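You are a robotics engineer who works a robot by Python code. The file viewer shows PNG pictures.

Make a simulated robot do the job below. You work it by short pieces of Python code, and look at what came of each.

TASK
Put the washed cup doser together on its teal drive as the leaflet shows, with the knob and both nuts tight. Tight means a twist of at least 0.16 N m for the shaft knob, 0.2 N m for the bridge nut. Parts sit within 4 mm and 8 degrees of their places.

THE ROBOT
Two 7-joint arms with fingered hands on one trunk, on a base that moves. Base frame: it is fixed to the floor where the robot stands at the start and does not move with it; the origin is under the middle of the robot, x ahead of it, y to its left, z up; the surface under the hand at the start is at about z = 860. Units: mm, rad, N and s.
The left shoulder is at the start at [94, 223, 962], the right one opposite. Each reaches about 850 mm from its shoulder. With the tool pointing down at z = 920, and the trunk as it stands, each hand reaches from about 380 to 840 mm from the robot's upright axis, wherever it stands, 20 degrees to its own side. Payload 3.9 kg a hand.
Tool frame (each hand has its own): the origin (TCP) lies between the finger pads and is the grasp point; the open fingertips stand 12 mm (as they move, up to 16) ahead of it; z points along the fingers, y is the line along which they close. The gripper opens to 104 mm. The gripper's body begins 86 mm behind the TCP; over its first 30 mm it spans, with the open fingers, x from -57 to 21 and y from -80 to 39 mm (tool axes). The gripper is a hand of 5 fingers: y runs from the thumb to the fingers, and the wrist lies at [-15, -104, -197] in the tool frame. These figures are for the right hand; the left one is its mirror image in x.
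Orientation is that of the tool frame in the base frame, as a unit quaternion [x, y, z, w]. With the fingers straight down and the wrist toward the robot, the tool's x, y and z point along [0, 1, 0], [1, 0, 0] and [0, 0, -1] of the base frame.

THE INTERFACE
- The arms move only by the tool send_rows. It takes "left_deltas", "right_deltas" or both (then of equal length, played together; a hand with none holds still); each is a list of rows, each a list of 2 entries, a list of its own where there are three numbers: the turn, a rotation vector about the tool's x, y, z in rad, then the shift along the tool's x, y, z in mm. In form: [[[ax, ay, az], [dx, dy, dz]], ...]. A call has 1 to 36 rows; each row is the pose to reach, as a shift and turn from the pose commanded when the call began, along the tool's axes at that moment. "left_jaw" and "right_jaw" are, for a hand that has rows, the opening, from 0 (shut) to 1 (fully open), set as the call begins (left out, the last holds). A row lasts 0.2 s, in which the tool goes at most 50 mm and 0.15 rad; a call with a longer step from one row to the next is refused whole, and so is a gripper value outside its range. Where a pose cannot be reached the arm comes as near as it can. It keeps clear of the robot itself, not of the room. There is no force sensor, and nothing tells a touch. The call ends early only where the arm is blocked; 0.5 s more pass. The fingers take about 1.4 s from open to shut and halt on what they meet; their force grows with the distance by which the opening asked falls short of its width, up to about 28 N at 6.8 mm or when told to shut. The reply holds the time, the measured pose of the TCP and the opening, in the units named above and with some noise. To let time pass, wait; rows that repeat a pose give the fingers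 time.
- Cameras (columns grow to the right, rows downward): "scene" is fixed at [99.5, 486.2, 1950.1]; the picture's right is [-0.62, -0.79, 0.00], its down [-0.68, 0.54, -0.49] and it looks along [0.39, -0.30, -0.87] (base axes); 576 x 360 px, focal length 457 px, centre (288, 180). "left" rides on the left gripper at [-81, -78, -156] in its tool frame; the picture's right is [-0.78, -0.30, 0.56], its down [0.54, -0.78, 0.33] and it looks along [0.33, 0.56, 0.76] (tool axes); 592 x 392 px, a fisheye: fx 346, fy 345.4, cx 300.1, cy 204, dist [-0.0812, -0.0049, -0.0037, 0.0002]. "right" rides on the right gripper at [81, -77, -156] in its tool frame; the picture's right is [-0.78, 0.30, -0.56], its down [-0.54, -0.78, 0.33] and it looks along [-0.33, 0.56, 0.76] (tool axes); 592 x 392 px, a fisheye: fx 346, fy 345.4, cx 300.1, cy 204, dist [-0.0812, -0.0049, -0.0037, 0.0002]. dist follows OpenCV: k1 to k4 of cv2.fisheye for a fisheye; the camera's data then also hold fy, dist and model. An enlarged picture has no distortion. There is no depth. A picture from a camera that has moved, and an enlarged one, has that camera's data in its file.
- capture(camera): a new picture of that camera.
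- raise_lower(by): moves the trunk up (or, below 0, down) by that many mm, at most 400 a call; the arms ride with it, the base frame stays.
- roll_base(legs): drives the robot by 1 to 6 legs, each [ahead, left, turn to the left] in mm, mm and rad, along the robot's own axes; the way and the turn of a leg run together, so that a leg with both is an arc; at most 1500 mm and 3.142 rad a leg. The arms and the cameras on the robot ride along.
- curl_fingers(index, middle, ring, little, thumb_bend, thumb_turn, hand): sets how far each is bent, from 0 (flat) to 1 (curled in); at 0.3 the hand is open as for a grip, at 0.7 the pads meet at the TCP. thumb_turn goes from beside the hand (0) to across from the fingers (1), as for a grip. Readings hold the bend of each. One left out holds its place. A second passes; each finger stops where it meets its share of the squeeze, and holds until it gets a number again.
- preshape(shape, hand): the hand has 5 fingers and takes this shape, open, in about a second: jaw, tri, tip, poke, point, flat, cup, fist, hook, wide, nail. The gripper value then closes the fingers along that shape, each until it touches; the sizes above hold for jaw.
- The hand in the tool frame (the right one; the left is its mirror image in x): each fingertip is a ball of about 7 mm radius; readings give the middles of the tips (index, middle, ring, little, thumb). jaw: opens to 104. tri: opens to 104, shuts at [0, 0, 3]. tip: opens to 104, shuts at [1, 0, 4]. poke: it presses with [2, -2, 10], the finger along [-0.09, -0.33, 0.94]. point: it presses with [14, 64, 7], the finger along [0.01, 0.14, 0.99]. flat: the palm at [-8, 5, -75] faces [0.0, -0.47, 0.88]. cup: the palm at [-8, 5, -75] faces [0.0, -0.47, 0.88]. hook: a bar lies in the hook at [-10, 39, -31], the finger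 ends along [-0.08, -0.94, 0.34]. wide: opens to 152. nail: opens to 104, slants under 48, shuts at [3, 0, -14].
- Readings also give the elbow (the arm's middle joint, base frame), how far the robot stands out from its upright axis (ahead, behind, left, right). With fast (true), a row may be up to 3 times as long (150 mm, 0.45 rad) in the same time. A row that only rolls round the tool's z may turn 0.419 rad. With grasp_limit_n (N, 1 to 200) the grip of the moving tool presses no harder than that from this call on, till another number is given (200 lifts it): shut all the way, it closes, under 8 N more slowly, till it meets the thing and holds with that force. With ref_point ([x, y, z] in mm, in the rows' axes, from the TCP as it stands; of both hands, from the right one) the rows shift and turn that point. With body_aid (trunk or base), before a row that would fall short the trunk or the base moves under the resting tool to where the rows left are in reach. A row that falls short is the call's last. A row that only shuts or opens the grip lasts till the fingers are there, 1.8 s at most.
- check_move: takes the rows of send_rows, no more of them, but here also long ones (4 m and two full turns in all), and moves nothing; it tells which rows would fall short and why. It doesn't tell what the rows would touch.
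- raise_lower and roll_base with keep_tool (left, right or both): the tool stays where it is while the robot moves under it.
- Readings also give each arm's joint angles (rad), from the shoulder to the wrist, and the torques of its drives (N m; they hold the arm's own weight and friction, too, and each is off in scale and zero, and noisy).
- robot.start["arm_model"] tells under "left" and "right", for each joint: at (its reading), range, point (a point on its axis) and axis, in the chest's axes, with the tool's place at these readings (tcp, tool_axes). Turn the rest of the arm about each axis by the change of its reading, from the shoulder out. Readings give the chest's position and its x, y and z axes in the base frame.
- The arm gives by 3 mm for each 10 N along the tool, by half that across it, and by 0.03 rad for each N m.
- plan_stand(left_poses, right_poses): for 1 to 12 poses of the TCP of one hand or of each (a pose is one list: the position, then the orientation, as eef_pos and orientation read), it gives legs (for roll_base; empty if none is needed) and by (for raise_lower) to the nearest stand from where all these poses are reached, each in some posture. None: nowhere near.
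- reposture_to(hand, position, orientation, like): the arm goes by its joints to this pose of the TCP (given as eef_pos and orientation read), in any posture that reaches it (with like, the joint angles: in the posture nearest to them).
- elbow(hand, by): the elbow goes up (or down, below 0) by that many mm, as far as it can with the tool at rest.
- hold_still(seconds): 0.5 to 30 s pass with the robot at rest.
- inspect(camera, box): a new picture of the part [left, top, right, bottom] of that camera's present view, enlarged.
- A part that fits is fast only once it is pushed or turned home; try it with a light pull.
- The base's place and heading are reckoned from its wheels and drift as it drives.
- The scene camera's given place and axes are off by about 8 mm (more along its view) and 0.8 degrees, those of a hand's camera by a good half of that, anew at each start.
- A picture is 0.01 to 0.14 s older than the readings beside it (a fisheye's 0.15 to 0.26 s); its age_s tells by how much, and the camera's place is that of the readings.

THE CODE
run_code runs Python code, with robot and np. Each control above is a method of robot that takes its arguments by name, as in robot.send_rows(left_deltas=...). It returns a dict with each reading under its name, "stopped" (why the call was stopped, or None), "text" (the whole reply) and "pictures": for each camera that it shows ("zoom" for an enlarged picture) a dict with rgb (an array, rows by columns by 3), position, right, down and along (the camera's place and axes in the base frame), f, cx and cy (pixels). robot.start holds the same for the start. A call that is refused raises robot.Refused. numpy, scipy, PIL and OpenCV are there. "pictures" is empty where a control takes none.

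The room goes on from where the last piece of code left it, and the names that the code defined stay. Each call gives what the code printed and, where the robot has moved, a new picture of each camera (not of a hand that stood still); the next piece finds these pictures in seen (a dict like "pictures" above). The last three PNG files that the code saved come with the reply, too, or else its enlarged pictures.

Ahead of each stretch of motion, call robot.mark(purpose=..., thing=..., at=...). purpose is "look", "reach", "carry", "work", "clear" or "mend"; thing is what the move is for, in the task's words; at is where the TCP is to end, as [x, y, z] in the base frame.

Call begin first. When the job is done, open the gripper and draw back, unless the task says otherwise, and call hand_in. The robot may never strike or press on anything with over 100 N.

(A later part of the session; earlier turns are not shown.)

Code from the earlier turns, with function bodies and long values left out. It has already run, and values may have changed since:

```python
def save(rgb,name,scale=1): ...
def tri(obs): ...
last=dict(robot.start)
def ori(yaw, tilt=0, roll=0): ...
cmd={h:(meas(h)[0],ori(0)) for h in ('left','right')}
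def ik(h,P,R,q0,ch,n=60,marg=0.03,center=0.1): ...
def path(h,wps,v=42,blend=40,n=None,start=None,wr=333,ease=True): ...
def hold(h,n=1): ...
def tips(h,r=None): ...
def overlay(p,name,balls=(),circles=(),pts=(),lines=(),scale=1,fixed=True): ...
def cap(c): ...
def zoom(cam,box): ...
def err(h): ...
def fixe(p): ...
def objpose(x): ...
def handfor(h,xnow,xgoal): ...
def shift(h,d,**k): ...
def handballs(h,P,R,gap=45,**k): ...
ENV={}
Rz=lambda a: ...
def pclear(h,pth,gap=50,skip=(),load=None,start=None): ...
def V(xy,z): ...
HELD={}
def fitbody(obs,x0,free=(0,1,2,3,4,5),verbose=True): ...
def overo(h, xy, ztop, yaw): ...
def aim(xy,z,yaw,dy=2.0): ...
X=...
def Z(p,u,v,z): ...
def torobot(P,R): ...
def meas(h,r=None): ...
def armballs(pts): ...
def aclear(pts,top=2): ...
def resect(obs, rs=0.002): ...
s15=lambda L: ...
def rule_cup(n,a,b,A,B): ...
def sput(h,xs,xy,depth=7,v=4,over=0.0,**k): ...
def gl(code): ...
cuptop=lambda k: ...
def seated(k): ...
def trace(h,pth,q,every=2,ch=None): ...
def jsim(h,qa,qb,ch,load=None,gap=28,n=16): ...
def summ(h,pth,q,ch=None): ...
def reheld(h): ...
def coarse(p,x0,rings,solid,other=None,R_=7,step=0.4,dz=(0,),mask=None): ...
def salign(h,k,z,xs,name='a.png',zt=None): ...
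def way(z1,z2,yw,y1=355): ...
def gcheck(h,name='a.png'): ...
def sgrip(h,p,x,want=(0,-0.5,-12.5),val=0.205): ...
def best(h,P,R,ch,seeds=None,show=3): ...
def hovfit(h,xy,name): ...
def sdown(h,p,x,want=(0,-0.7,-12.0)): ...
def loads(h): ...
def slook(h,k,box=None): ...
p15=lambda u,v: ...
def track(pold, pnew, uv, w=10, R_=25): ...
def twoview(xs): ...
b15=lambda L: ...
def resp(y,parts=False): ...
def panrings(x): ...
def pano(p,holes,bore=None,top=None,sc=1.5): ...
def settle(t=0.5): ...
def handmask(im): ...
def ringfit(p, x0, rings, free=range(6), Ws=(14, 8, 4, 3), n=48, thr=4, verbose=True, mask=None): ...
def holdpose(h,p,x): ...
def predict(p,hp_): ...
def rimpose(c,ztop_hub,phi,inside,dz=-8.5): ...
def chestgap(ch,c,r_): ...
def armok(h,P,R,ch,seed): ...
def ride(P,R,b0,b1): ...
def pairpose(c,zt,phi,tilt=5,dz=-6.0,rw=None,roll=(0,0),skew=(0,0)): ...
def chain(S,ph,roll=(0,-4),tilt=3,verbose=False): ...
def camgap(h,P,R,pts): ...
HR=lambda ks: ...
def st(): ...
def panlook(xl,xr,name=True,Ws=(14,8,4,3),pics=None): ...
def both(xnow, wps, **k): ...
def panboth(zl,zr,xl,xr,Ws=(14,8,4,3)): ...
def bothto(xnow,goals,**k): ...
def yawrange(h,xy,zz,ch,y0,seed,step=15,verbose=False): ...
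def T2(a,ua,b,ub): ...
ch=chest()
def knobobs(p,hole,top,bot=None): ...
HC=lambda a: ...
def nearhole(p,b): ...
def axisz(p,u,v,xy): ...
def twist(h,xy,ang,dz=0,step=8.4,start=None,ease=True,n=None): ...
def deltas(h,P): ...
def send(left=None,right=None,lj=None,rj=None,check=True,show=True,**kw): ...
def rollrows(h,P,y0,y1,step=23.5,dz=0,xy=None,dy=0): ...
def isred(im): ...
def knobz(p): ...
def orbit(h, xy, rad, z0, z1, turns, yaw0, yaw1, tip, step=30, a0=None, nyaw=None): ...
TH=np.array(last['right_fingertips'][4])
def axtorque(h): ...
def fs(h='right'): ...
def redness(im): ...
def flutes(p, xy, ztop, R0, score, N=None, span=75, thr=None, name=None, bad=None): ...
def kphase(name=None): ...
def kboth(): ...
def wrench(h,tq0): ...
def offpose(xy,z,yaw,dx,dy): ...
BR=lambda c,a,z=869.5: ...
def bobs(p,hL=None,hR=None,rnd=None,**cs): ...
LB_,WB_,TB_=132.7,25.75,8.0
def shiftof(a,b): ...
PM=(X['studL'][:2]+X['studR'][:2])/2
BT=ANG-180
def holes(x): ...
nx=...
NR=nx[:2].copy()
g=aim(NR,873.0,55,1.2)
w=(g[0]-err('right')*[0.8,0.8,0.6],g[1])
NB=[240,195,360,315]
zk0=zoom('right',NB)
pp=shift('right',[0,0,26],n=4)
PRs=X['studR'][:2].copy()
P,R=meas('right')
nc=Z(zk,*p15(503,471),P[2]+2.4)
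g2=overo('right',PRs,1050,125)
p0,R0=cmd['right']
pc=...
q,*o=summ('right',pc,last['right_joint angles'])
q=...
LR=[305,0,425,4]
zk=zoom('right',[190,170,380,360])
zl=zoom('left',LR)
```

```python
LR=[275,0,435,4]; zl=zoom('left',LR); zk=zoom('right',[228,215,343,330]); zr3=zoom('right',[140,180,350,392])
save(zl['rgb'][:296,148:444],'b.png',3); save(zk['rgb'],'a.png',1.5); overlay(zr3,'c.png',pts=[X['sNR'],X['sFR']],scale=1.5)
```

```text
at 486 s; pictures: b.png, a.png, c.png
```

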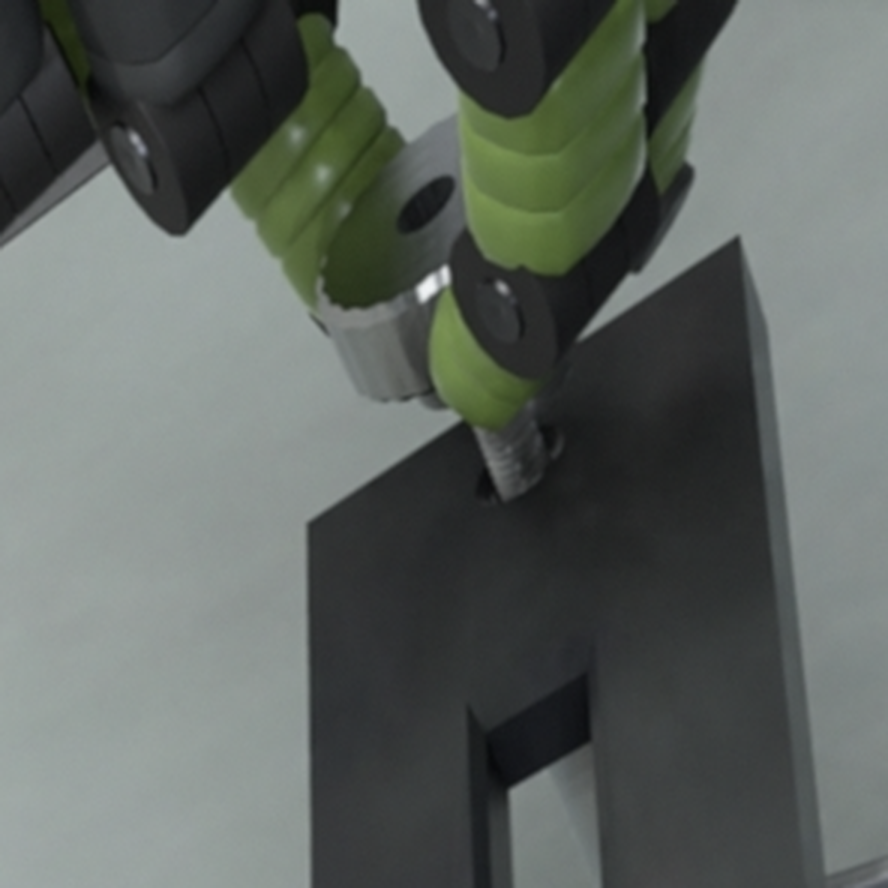

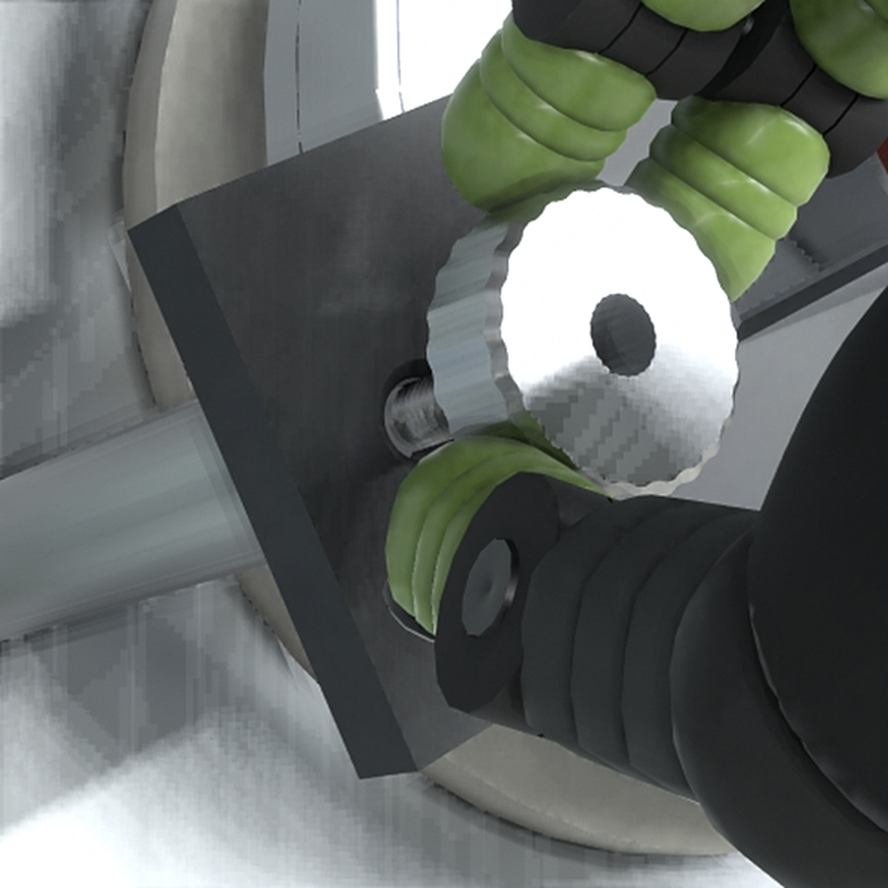

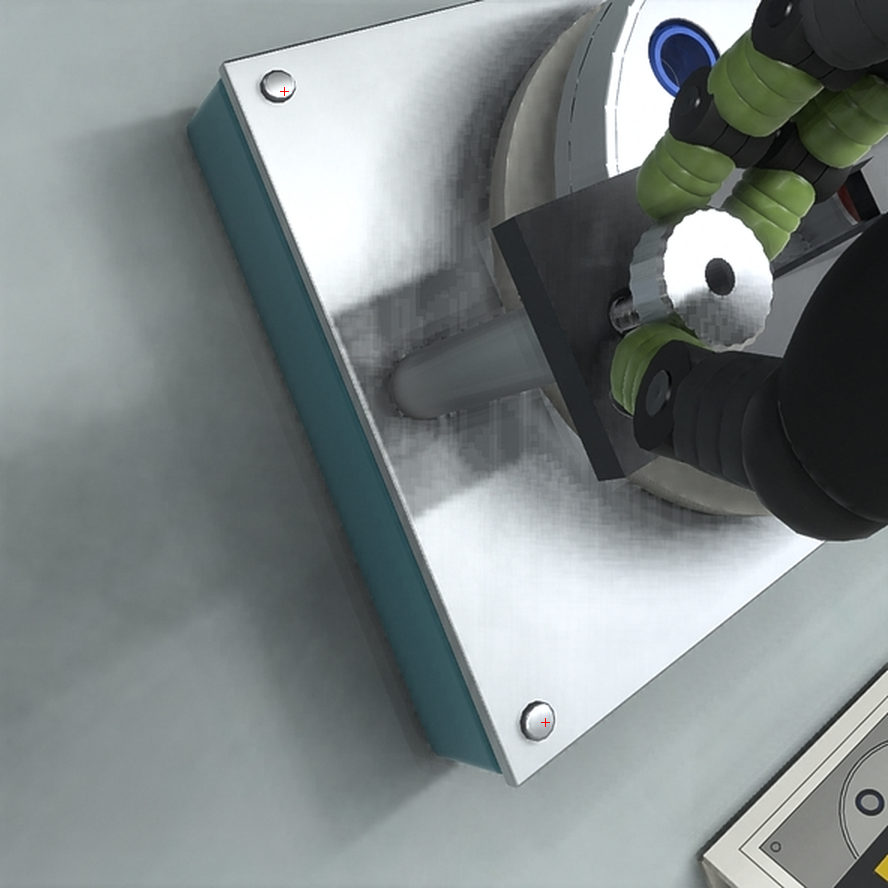

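```python
ZBR=1021.6
def bc(s,t,z=ZBR): return V(PM,z)+Rz(BT).apply([s*LB_,t*WB_,0])
print(bc(1,1),bc(1,-1))
L3=lambda u,v:((u+.5)/3-.5+148,(v+.5)/3-.5)
resect([(zr3,X['sNR'],p15(278,86)),(zr3,X['sFR'],p15(538,720)),(zk,bc(1,-1),p15(178,204)),(zk,bc(1,1),p15(418,769)),(zk,bc(1,-1,1012),p15(127,231)),(zk,bc(1,1,1012),p15(360,779))])
resect([(zl,bc(1,1),L3(307,523)),(zl,bc(1,-1),L3(739,236)),(zl,bc(1,-1,1012),L3(768,322)),(zl,V(PRs,ZBR),L3(519,464))])
print(tri([(fixe(zk),*p15(623,335)),(fixe(zl),*L3(426,204))]))
def nutobs(p,hole,top,bot=None):
    o=[(p,(0,0,0),3.3,b15(hole)),(p,(0,0,-1),12.7,s15(top))]
    if bot: o.append((p,(0,0,-9.6),12.7,s15(bot)))
    return o
o=nutobs(zk,[590,656,293,377],[(484,320),(490,262),(520,208),(580,182),(650,200),(700,245),(730,300),(739,355),(731,420),(700,478),(650,497),(492,370),(508,410)],[(427,335),(434,283),(458,240),(433,385),(452,432)])
o+=[(zl,(0,0,0),0,list(L3(426,204))),(zl,(0,0,-1),12.7,[L3(*u) for u in ((455,115),(410,143),(360,205),(322,265),(316,305),(330,325),(370,322),(420,300))]),(zl,(0,0,-9.6),12.7,[L3(*u) for u in ((362,392),(385,402),(420,396))])]
nx,_=fitbody(o,[*PRs,1050,0,0,0],free=(0,1,2,3,4)); P,R=objpose(nx); print('boss',P+R.apply([0,0,-14.4]),PRs)
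nx0,_=fitbody(o,[*PRs,1050,0,0,0],free=(0,1,2))
```

```text
[ 429.32 -181.93 1021.6 ] [ 378.01 -177.56 1021.6 ]
camera offset [ 0.14  2.63 -0.32] [-0.15 -0.22 -0.02] [[-1, 2], [0, 2], [-1, 0], [0, -1], [1, 0], [0, -2]]
camera offset [-0.65 -1.25 -0.23] [-0.   -0.01 -0.01] [[0, 0], [0, 0], [0, 1], [0, 0]]
(array([ 404.29, -163.06, 1049.86]), [0.0, 0.0])
fit [ 404.22 -163.07 1049.98   -0.85    0.29    0.  ] res [[0, 0, 0, -1], [1, 2, 4, 2, 0, 0, 1, 0, 1, 5, 2, 0, 0], [0, 1, 2, -1, -1], [0, -1], [2, 3, 0, 1, 2, 3, 1, 1], [-1, 0, 0]]
boss [ 404.15 -163.28 1035.58] [ 404.93 -165.1 ]
fit [ 404.23 -163.05 1049.93    0.      0.      0.  ] res [[0, 0, 0, -1], [0, 1, 3, 2, 0, -1, 0, -1, 0, 5, 2, -1, -1], [0, 2, 3, -1, -1], [0, 0], [3, 3, 0, 1, 2, 3, 2, 2], [-1, 0, 1]]
at 486 s; pictures: none, as the robot has not moved
```

```python
w1=handfor('right',nx0,[*PRs,1046.5,0,0,0]); w2=handfor('right',nx0,[*PRs,1040,0,0,0])
pp=[w1]+path('right',[w2],start=w1,n=3,ease=False)+[w2]
r=send(right=pp,show=False); print(fs(),meas('right')[0])
zl=zoom('left',LR); zk=zoom('right',[228,215,343,330])
save(zl['rgb'][:296,148:444],'b.png',3); save(zk['rgb'],'a.png',1.5)
```

```text
gap 19.2 tips [[9.3, 13.8, 3.7], [-9.6, 15.1, 3.3], [0.5, -18.4, 3.5]] err [-1.1 -2.4  4.7] tq [-0.22, 0.57, -0.15] Mz 0.06 [ 404.14 -170.23 1042.4 ]
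at 487 s; pictures: scene, right, b.png, a.png
```

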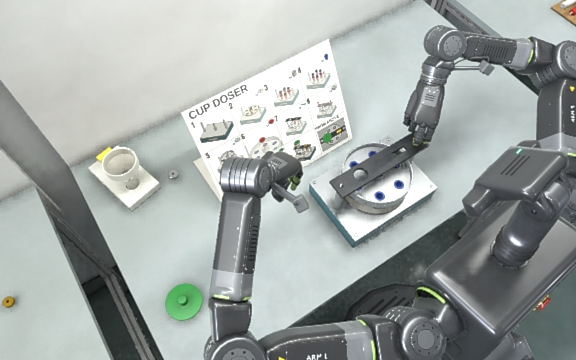

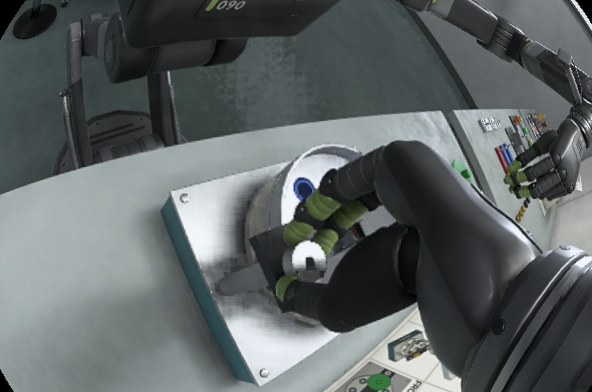

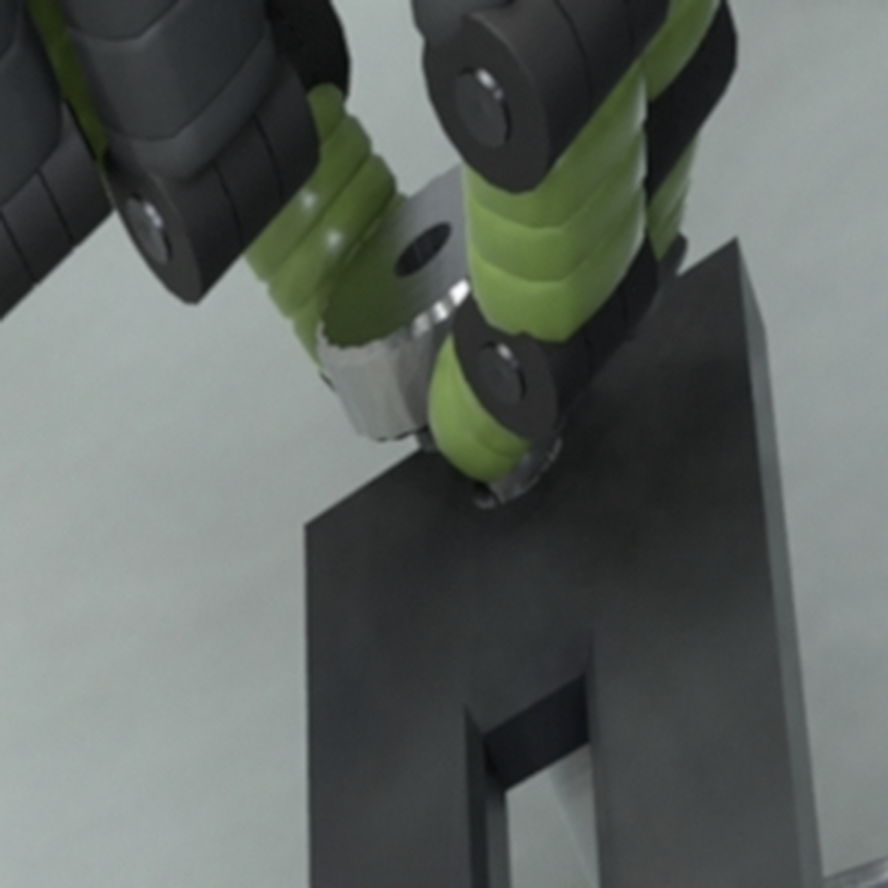

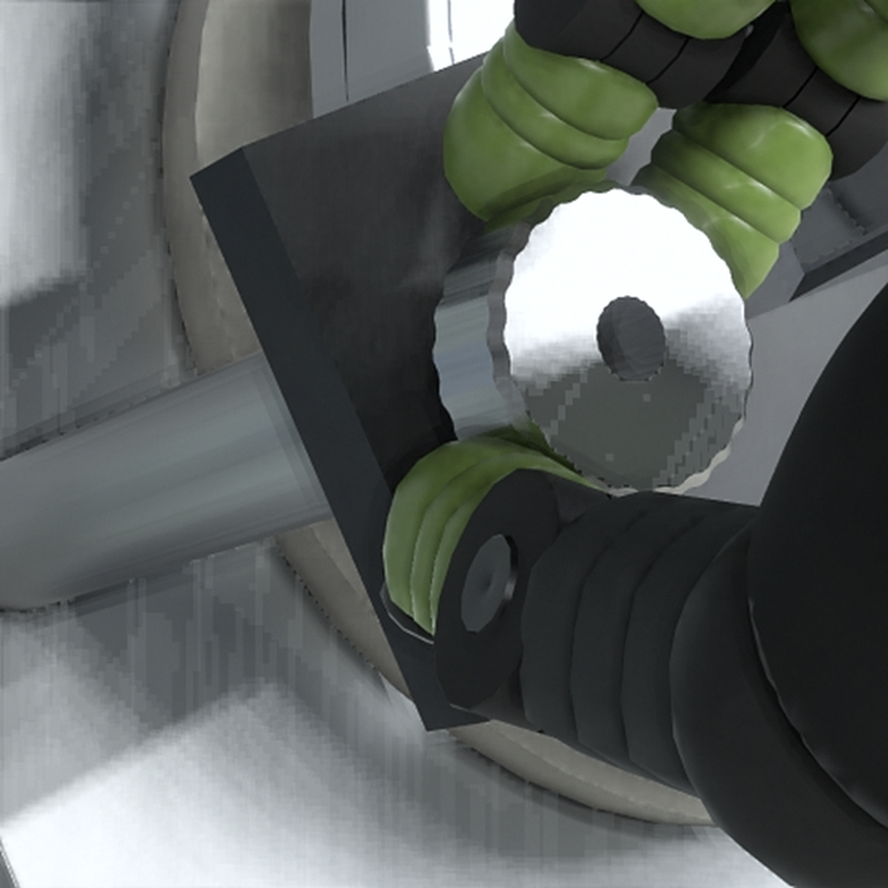

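```python
zr3=zoom('right',[140,180,350,392]); overlay(zr3,'c.png',pts=[X['sNR'],X['sFR']],scale=1.5)
resect([(zk,bc(1,-1),p15(243,146)),(zk,bc(1,-1,1012),p15(191,178)),(zk,bc(1,1,1012),p15(427,731))])
resect([(zl,bc(1,1),L3(304,525)),(zl,bc(1,-1),L3(737,237)),(zl,bc(1,-1,1012),L3(766,323))])
print(tri([(fixe(zk),*p15(631,338)),(fixe(zl),*L3(422,250))]))
o=nutobs(zk,[597,666,295,382],[(488,325),(494,268),(525,210),(590,181),(660,198),(712,245),(743,303),(754,362),(744,425),(712,478),(660,495),(495,375),(512,412)],[(432,345),(438,292),(462,245),(438,395),(457,440)])
o+=[(zl,(0,0,0),0,list(L3(422,250))),(zl,(0,0,-1),12.7,[L3(*u) for u in ((460,165),(410,195),(360,255),(325,310),(316,345),(328,362),(370,355),(425,328),(465,298))]),(zl,(0,0,-9.6),12.7,[L3(*u) for u in ((358,430),(380,441),(415,433))])]
nx,_=fitbody(o,[*PRs,1043,0,0,0],free=(0,1,2,3,4)); P,R=objpose(nx); print('boss',P+R.apply([0,0,-14.4]),PRs)
```

```text
camera offset [ 1.31  2.1  -0.96] [ 0.01 -0.02  0.03] [[-1, 1], [0, -1], [1, 0]]
camera offset [-0.54 -1.96 -0.57] [-0.   -0.02 -0.01] [[0, 0], [0, 0], [0, 1]]
(array([ 406.2 , -167.82, 1044.27]), [0.09, 0.09])
fit [ 405.93 -167.83 1044.41    1.6    -0.35    0.  ] res [[0, -1, 0, -3], [0, 1, 3, 2, 1, 0, 1, 2, 2, 4, -2, 1, -1], [0, 1, 2, 1, 1], [1, -1], [1, 2, -1, 0, 2, 3, 0, 0, 0], [0, 1, 0]]
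boss [ 406.02 -167.43 1030.02] [ 404.93 -165.1 ]
at 487 s; pictures: c.png
```

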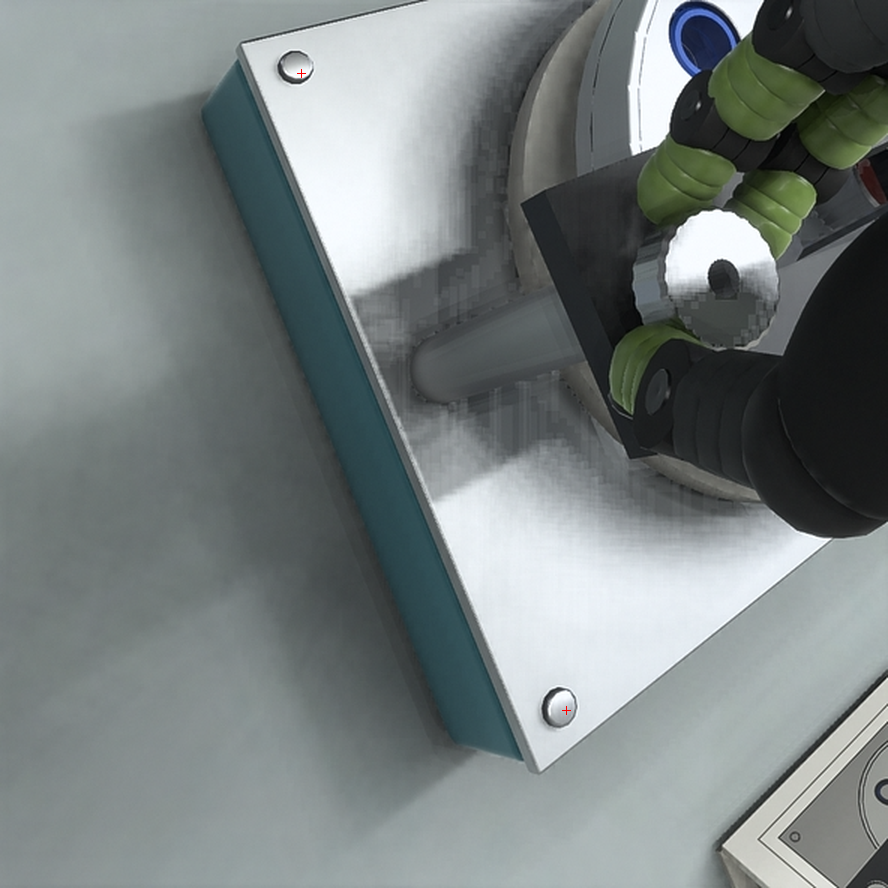

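```python
p0,R0=cmd['right']; robot.mark(purpose='mend',thing='bridge nut',at=torobot(p0,R0)[0].tolist())
pp=[(p0+d,R0) for d in ([-0.5,1.0,2.6],[-1.1,2.3,2.6],[-1.1,2.3,1.0],[-1.1,2.3,0],[-1.1,2.3,0])]
r=send(right=pp,show=False); print(fs(),meas('right')[0])
zl=zoom('left',LR); zk=zoom('right',[228,215,343,330])
save(zl['rgb'][:296,148:444],'b.png',3); save(zk['rgb'],'a.png',1.5)
```

```text
gap 19.6 tips [[8.3, 14.4, 3.7], [-11.5, 16.7, 5.2], [0.1, -16.9, 2.7]] err [-1.5 -2.6  0.3] tq [0.13, 0.19, -0.05] Mz 0.05 [ 402.65 -168.12 1038.  ]
at 489 s; pictures: scene, b.png, a.png
```

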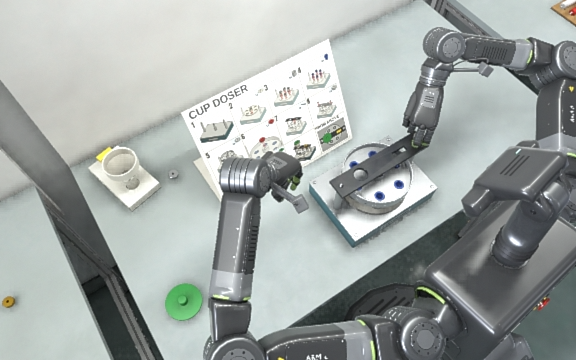

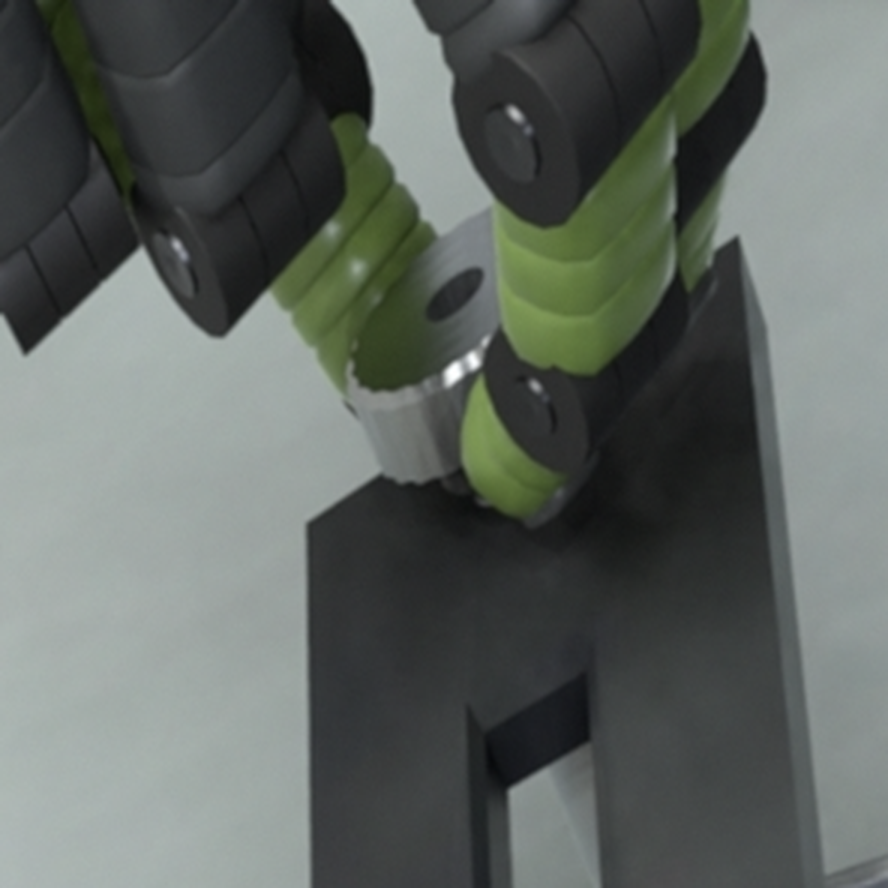

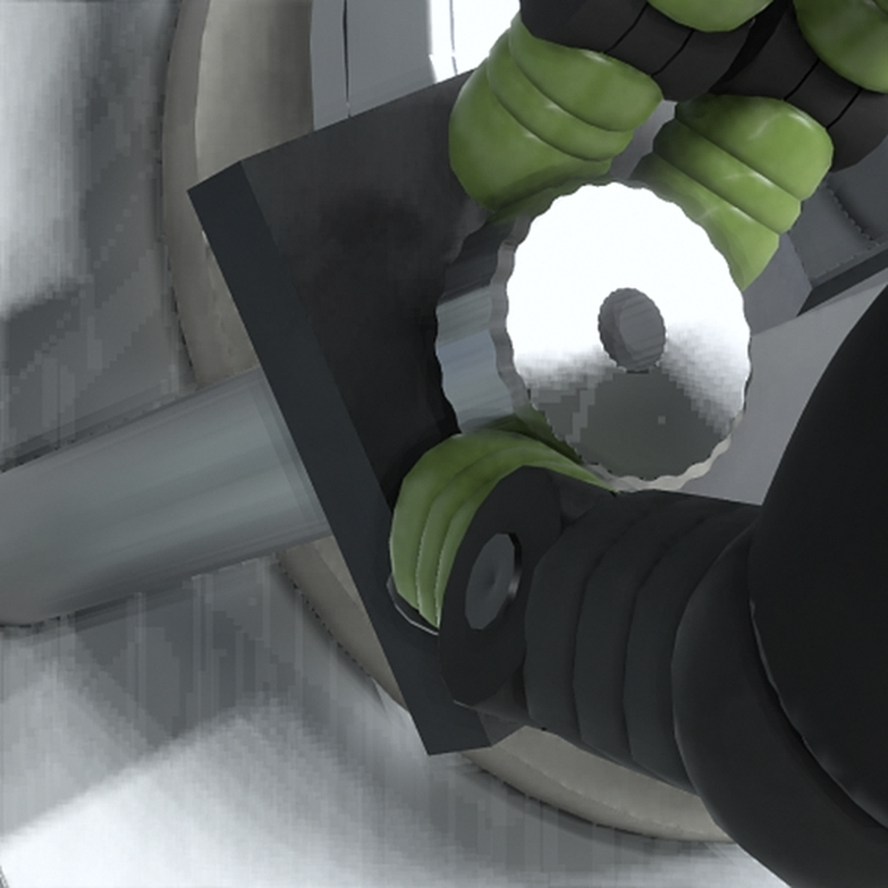

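```python
def nutz():
    zl=zoom('left',LR); save(zl['rgb'][:296,148:444],'b.png',3); return zl
robot.mark(purpose='work',thing='bridge nut',at=torobot(*cmd['right'])[0].tolist())
p0,R0=cmd['right']; s0=(p0+[0,0,-1.2],R0)
pp=[s0]+twist('right',PRs+[-0.2,0.2],-200,-1.2,start=s0,step=12)
r=send(right=pp+pp[-1:],show=False); print(fs(),meas('right')[0])
zl=nutz(); zk=zoom('right',[228,215,343,330]); save(zk['rgb'],'a.png',1.5)
```

```text
gap 19.6 tips [[8.9, 13.4, 3.1], [-9.5, 15.2, 3.8], [0.5, -18.1, 2.8]] err [ 0.6 -0.9  1.7] tq [0.29, -0.98, -0.26] Mz 0.23 [ 406.06 -165.44 1037.  ]
at 493 s; pictures: scene, right, b.png, a.png
```

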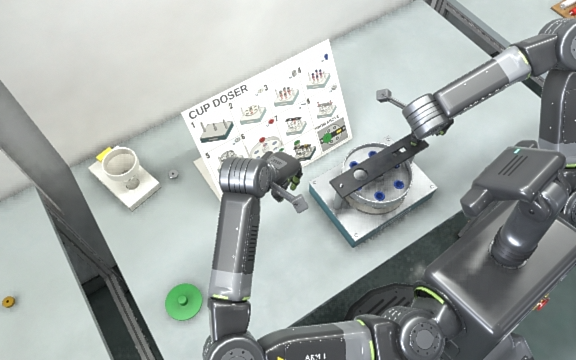

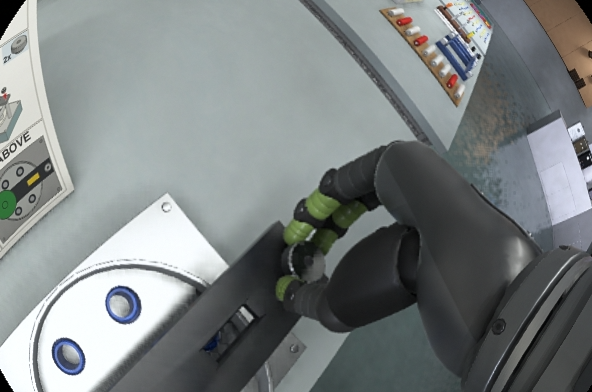

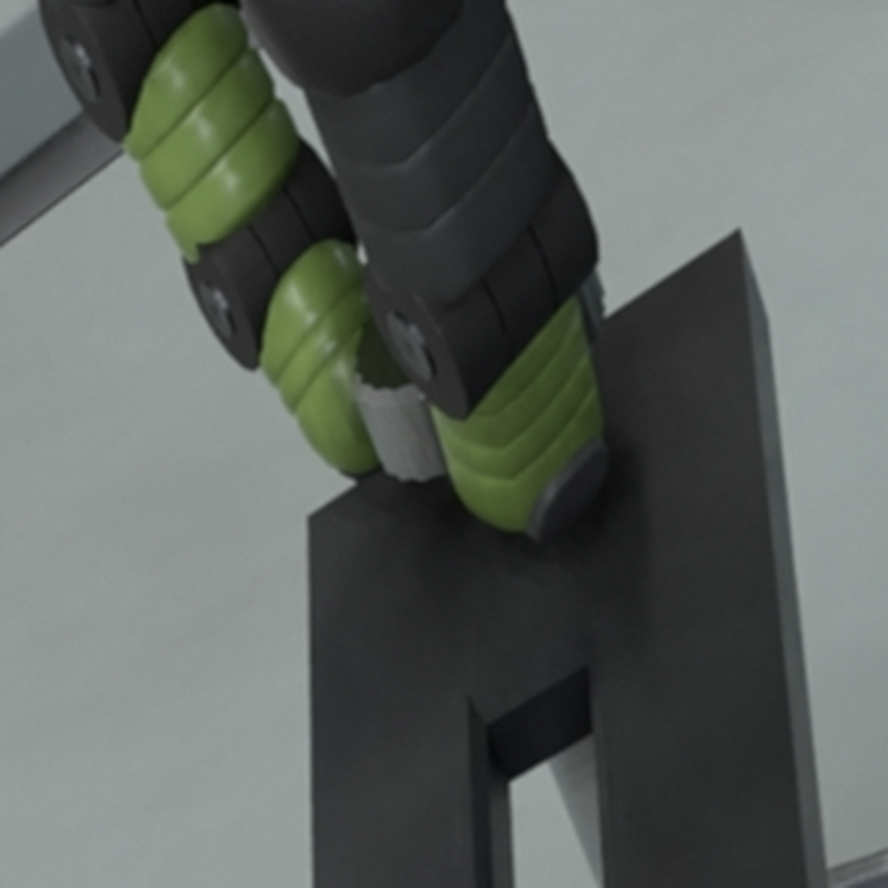

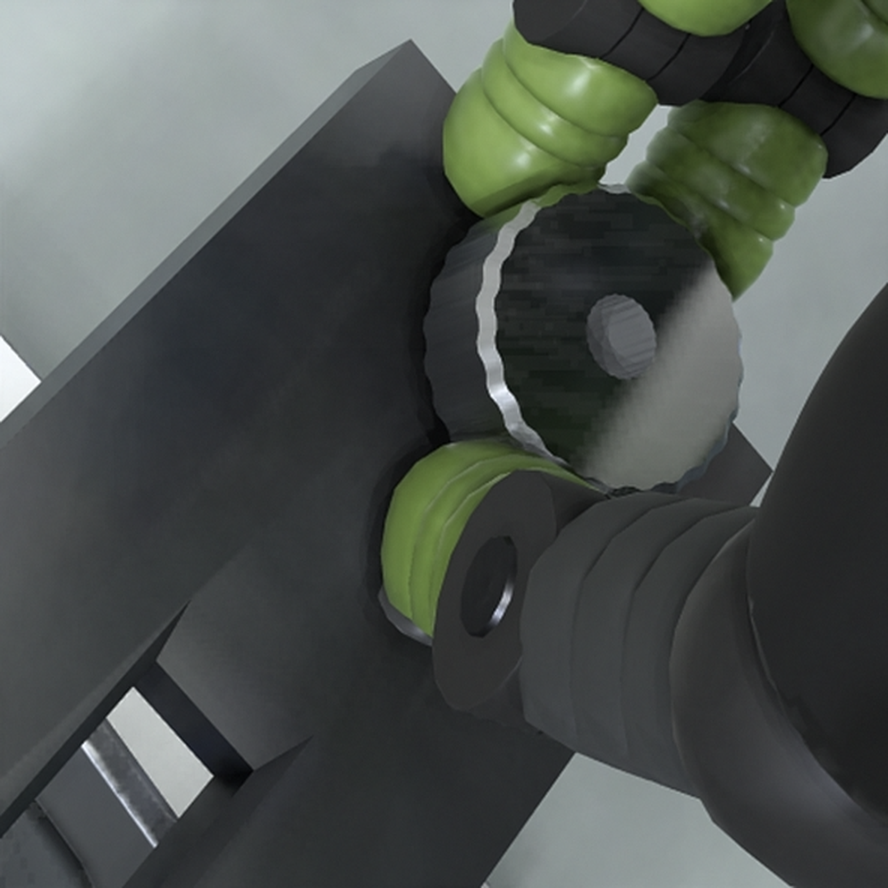

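```python
print(cmd, meas('right'), tips('right'))
```

```text
{'left': (array([ 471.09,  196.72, 1077.2 ]), Rotation.from_matrix(array([[ 0.94,  0.34,  0.  ],
                            [ 0.34, -0.94, -0.  ],
                            [ 0.  ,  0.  , -1.  ]]))), 'right': (array([ 405.48, -164.54, 1035.27]), Rotation.from_matrix(array([[ 0.97,  0.26,  0.  ],
                            [ 0.26, -0.97,  0.  ],
                            [ 0.  ,  0.  , -1.  ]])))} (array([ 406.06, -165.44, 1037.  ]), Rotation.from_matrix(array([[ 0.97,  0.26,  0.  ],
                            [ 0.26, -0.97,  0.01],
                            [ 0.  , -0.01, -1.  ]]))) [[ 418.11 -176.09 1033.85]
 [ 400.78 -182.54 1033.09]
 [ 379.51 -168.63 1101.65]
 [ 368.09 -170.86 1106.82]
 [ 401.9  -147.8  1034.3 ]]
at 493 s; pictures: none, as the robot has not moved
```

```python
zl=nutz()
p=cap('right'); save(p['rgb'],'a.png',1.5)
s=cap('scene'); save(s['rgb'],'c.png',1.6)
print(fs(), TH, last['right_joint angles'] if 'right_joint angles' in last else list(last.keys()))
```

```text
gap 19.6 tips [[8.9, 13.4, 3.1], [-9.5, 15.2, 3.8], [0.5, -18.1, 2.8]] err [ 0.6 -0.9  1.7] tq [0.29, -0.98, -0.26] Mz 0.23 [ -0.6 -34.2   2.2] [2.658, 0.379, -2.03, 2.058, 2.066, -1.784, 2.656]
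at 493 s; pictures: b.png, a.png, c.png
```

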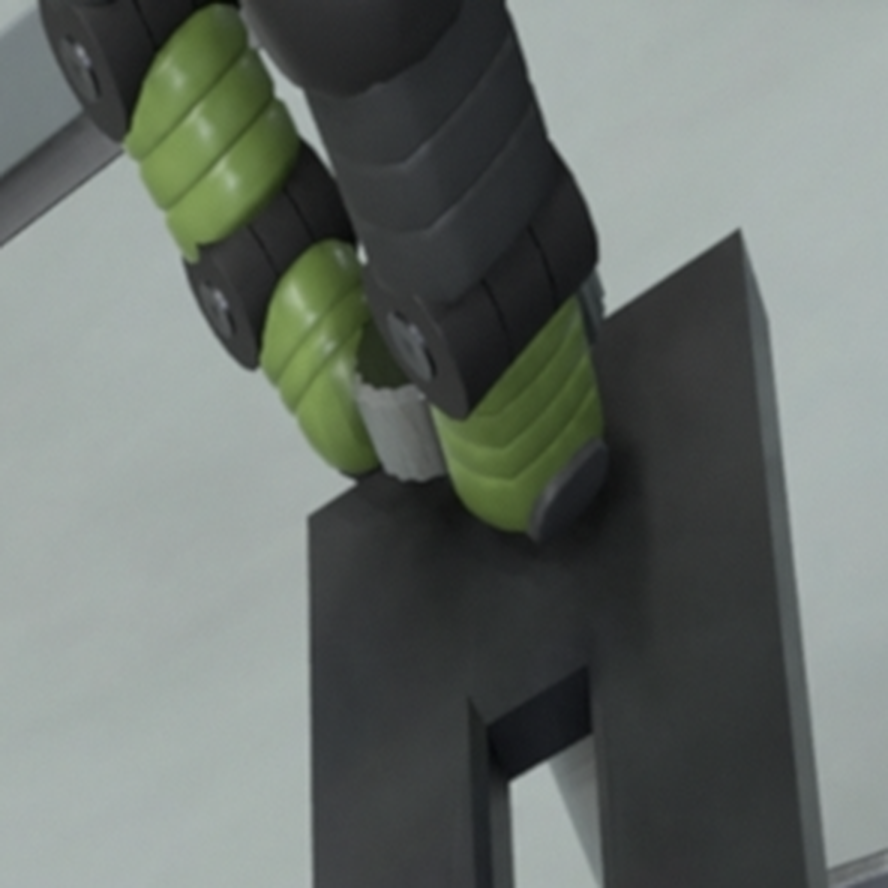

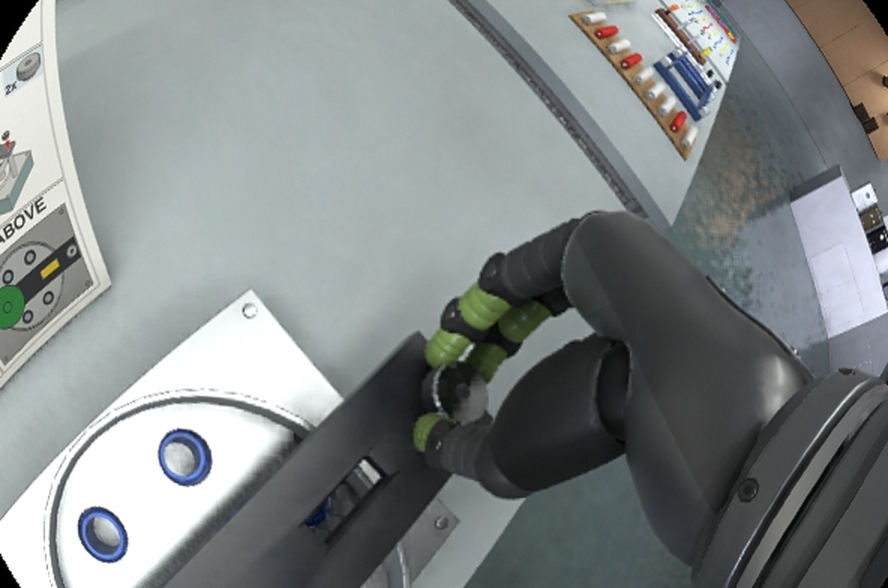

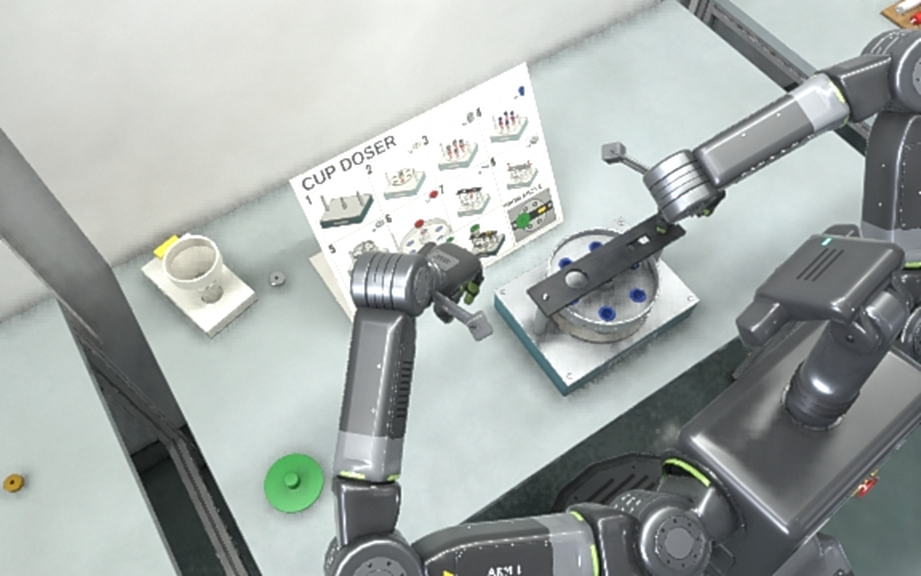

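```python
robot.mark(purpose='work',thing='bridge nut',at=torobot(V(PRs,1035.3),ori(0))[0].tolist())
rows=hold('right',2)+rollrows('right',V(PRs,1035.3),-75,125,dy=1.2)
rows+=[rows[-1]]
send(right=rows,rj=0.36)
print(fs()); zl=nutz(); p=cap('right'); save(p['rgb'],'a.png',1.5)
```

```text
clock 497.2 stopped None base [53.8, -26.4, 0.009] chest [60.6, -22.6, 1080.5]
left [ 470.59  196.72 1076.5 ] err [-0.5  0.  -0.7] [ 0.   -0.   -0.11] gap 22.1 q [ 2.12  1.08 -1.45  1.8   2.15 -1.4  -0.4 ]
right [ 403.07 -164.22 1036.4 ] err [-1.17 -0.1   1.1 ] [0.33 0.1  0.33] gap 37.6 q [ 2.    0.87 -1.45  1.83  2.45 -1.56 -1.09]
gap 37.6 tips [[9.5, 24.2, 4.1], [-8.7, 26.4, 3.6], [-0.2, -27.2, 3.5]] err [-1.2 -0.1  1.1] tq [0.4, 0.51, -0.05] Mz 0.05
at 497 s; pictures: scene, right, b.png, a.png
```

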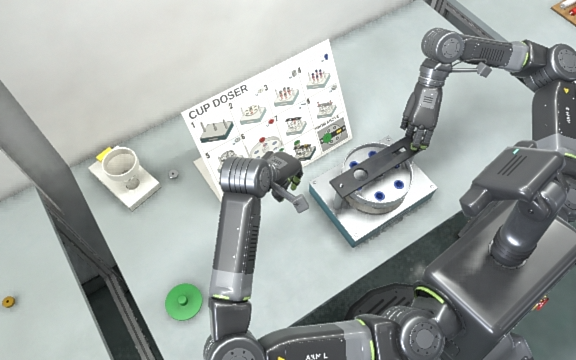

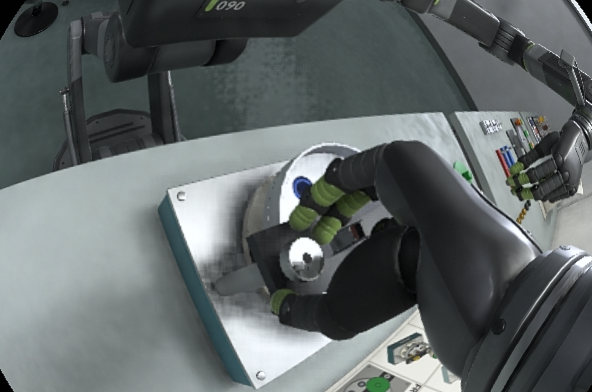

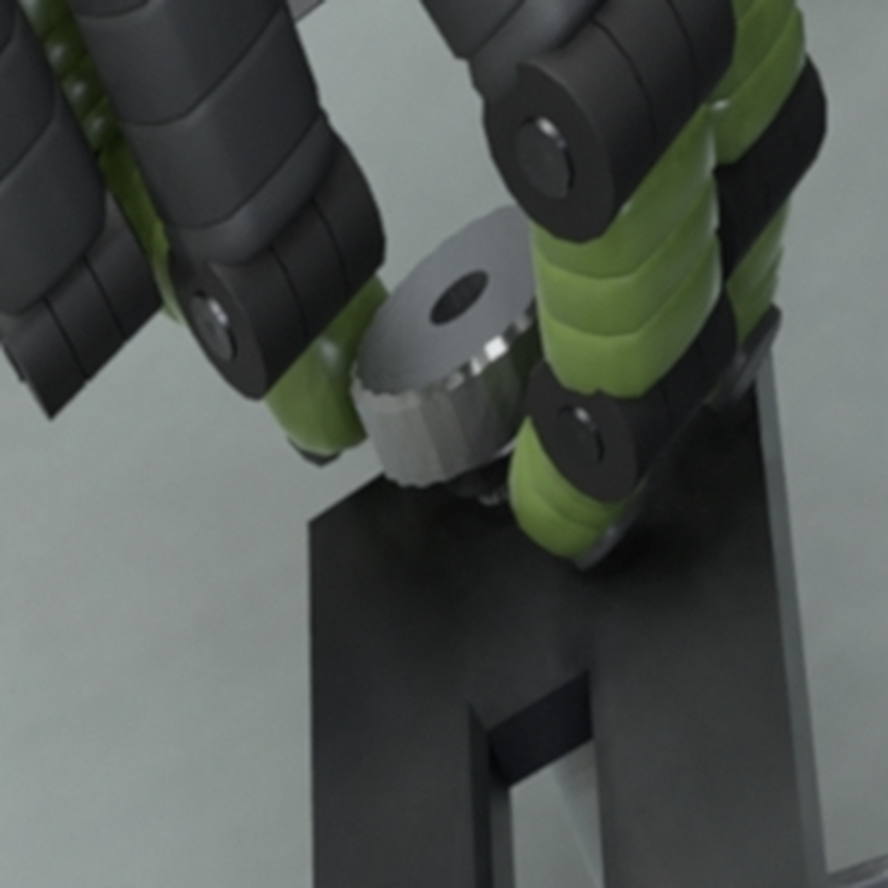

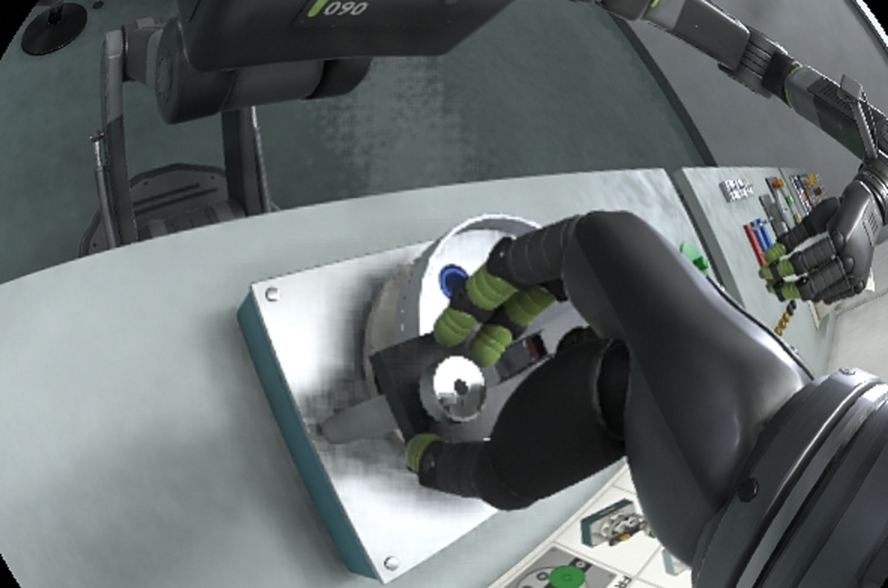

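```python
zl0=zl
rows=hold('right',3)+rollrows('right',V(PRs,1035.3),125,-75,dz=-0.5,dy=1.2)
rows+=[rows[-1]]
send(right=rows,rj=0.165,grasp_limit_n=10)
print(fs()); zl=nutz(); p=cap('right'); save(p['rgb'],'a.png',1.5)
```

```text
clock 501.2 stopped None base [53.8, -26.4, 0.009] chest [58.9, -21.2, 1081.7]
left [ 470.51  199.12 1076.4 ] err [-0.59  2.4  -0.8 ] [ 0.   -0.   -0.11] gap 22.1 q [ 2.12  1.08 -1.45  1.8   2.15 -1.39 -0.4 ]
right [ 405.35 -167.23 1035.7 ] err [ 0.11 -0.97  0.9 ] [-0.52 -0.41 -0.02] gap 19.0 q [ 2.62  0.39 -1.99  2.06  2.04 -1.82  2.68]
gap 19.0 tips [[8.8, 13.8, 2.1], [-9.0, 14.0, 3.4], [0.2, -19.8, 3.2]] err [ 0.1 -1.   0.9] tq [-0.91, -1.14, -0.01] Mz 0.18
at 501 s; pictures: scene, right, b.png, a.png
```

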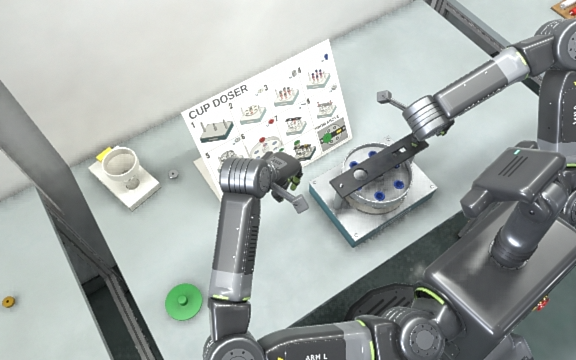

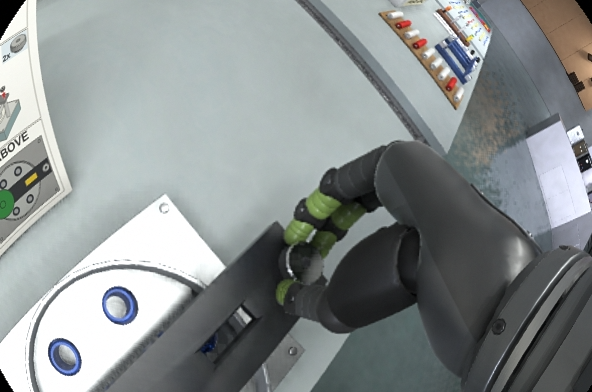

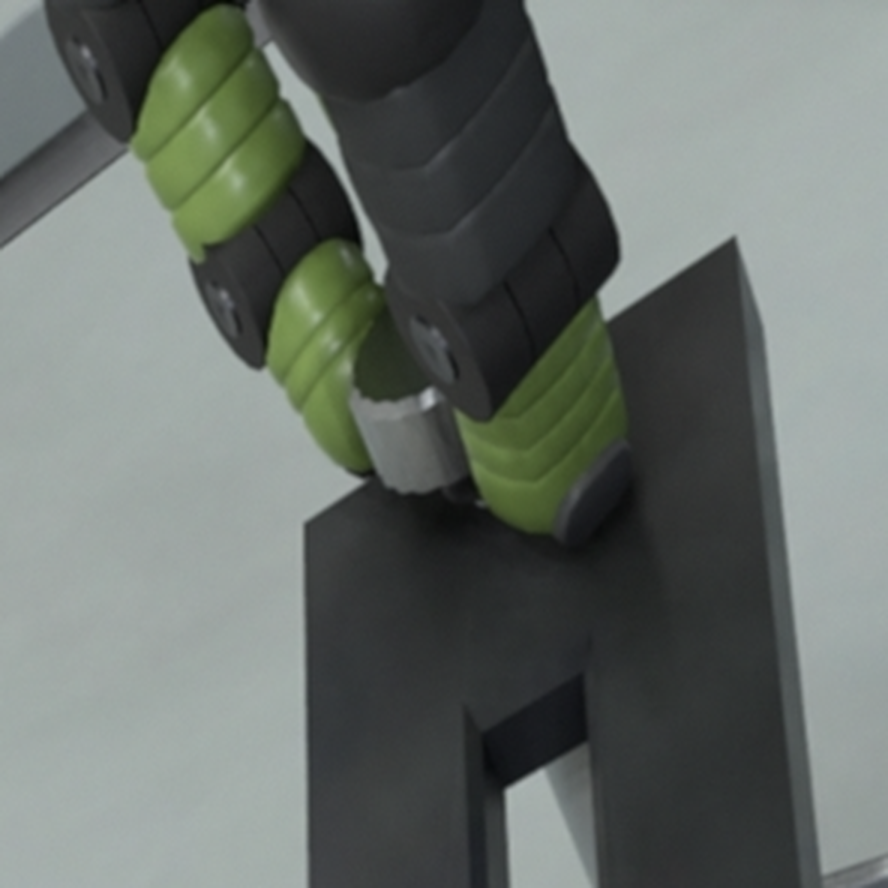

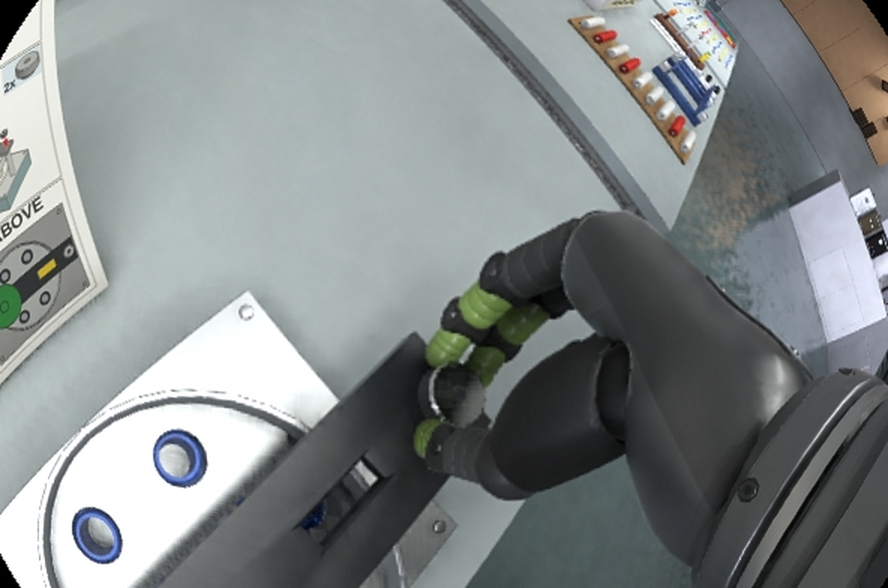

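```python
p0,R0=cmd['right']
# open while shifting so that the thumb stays at the nut's side
st=(V(PRs,1034.0)+R0.apply([0,-20,0])-R0.apply([TH[0],TH[1],TH[2]]),R0)
pre=[(p0+(st[0]-p0)*t,R0) for t in (0.0,0.45,1.0)]
_c=cmd['right']; cmd['right']=st
ob=orbit('right',PRs,14.5,1034.0,1033.0,2.6,-75,10,TH)
cmd['right']=_c
rows=pre+ob; rows+=[rows[-1]]
print(len(rows),[r[0].round(1).tolist() for r in rows[:6]])
send(right=rows,rj=0.5)
print(fs()); zl=nutz(); p=cap('right'); save(p['rgb'],'a.png',1.5)
```

```text
36 [[405.2, -166.3, 1034.8], [407.0, -171.8, 1035.4], [409.2, -178.7, 1036.2], [415.9, -180.2, 1036.2], [424.7, -184.4, 1036.2], [431.5, -189.0, 1036.1]]
clock 509.9 stopped None base [53.8, -26.4, 0.009] chest [59.8, -22.9, 1081.5]
left [ 469.39  196.43 1076.9 ] err [-1.7  -0.29 -0.3 ] [ 0.   -0.   -0.11] gap 22.1 q [ 2.12  1.08 -1.45  1.8   2.15 -1.39 -0.4 ]
right [ 430.51 -174.77 1034.5 ] err [-0.74 -3.64 -0.7 ] [0.16 0.01 0.24] gap 52.3 q [ 2.5   0.95 -1.81  2.32  1.58 -1.32  1.22]
gap 52.3 tips [[8.5, 33.7, 4.2], [-8.7, 33.1, 4.0], [-2.4, -34.4, 2.8]] err [-0.7 -3.6 -0.7] tq [-0.78, 0.95, 0.04] Mz 0.15
at 510 s; pictures: scene, right, b.png, a.png
```

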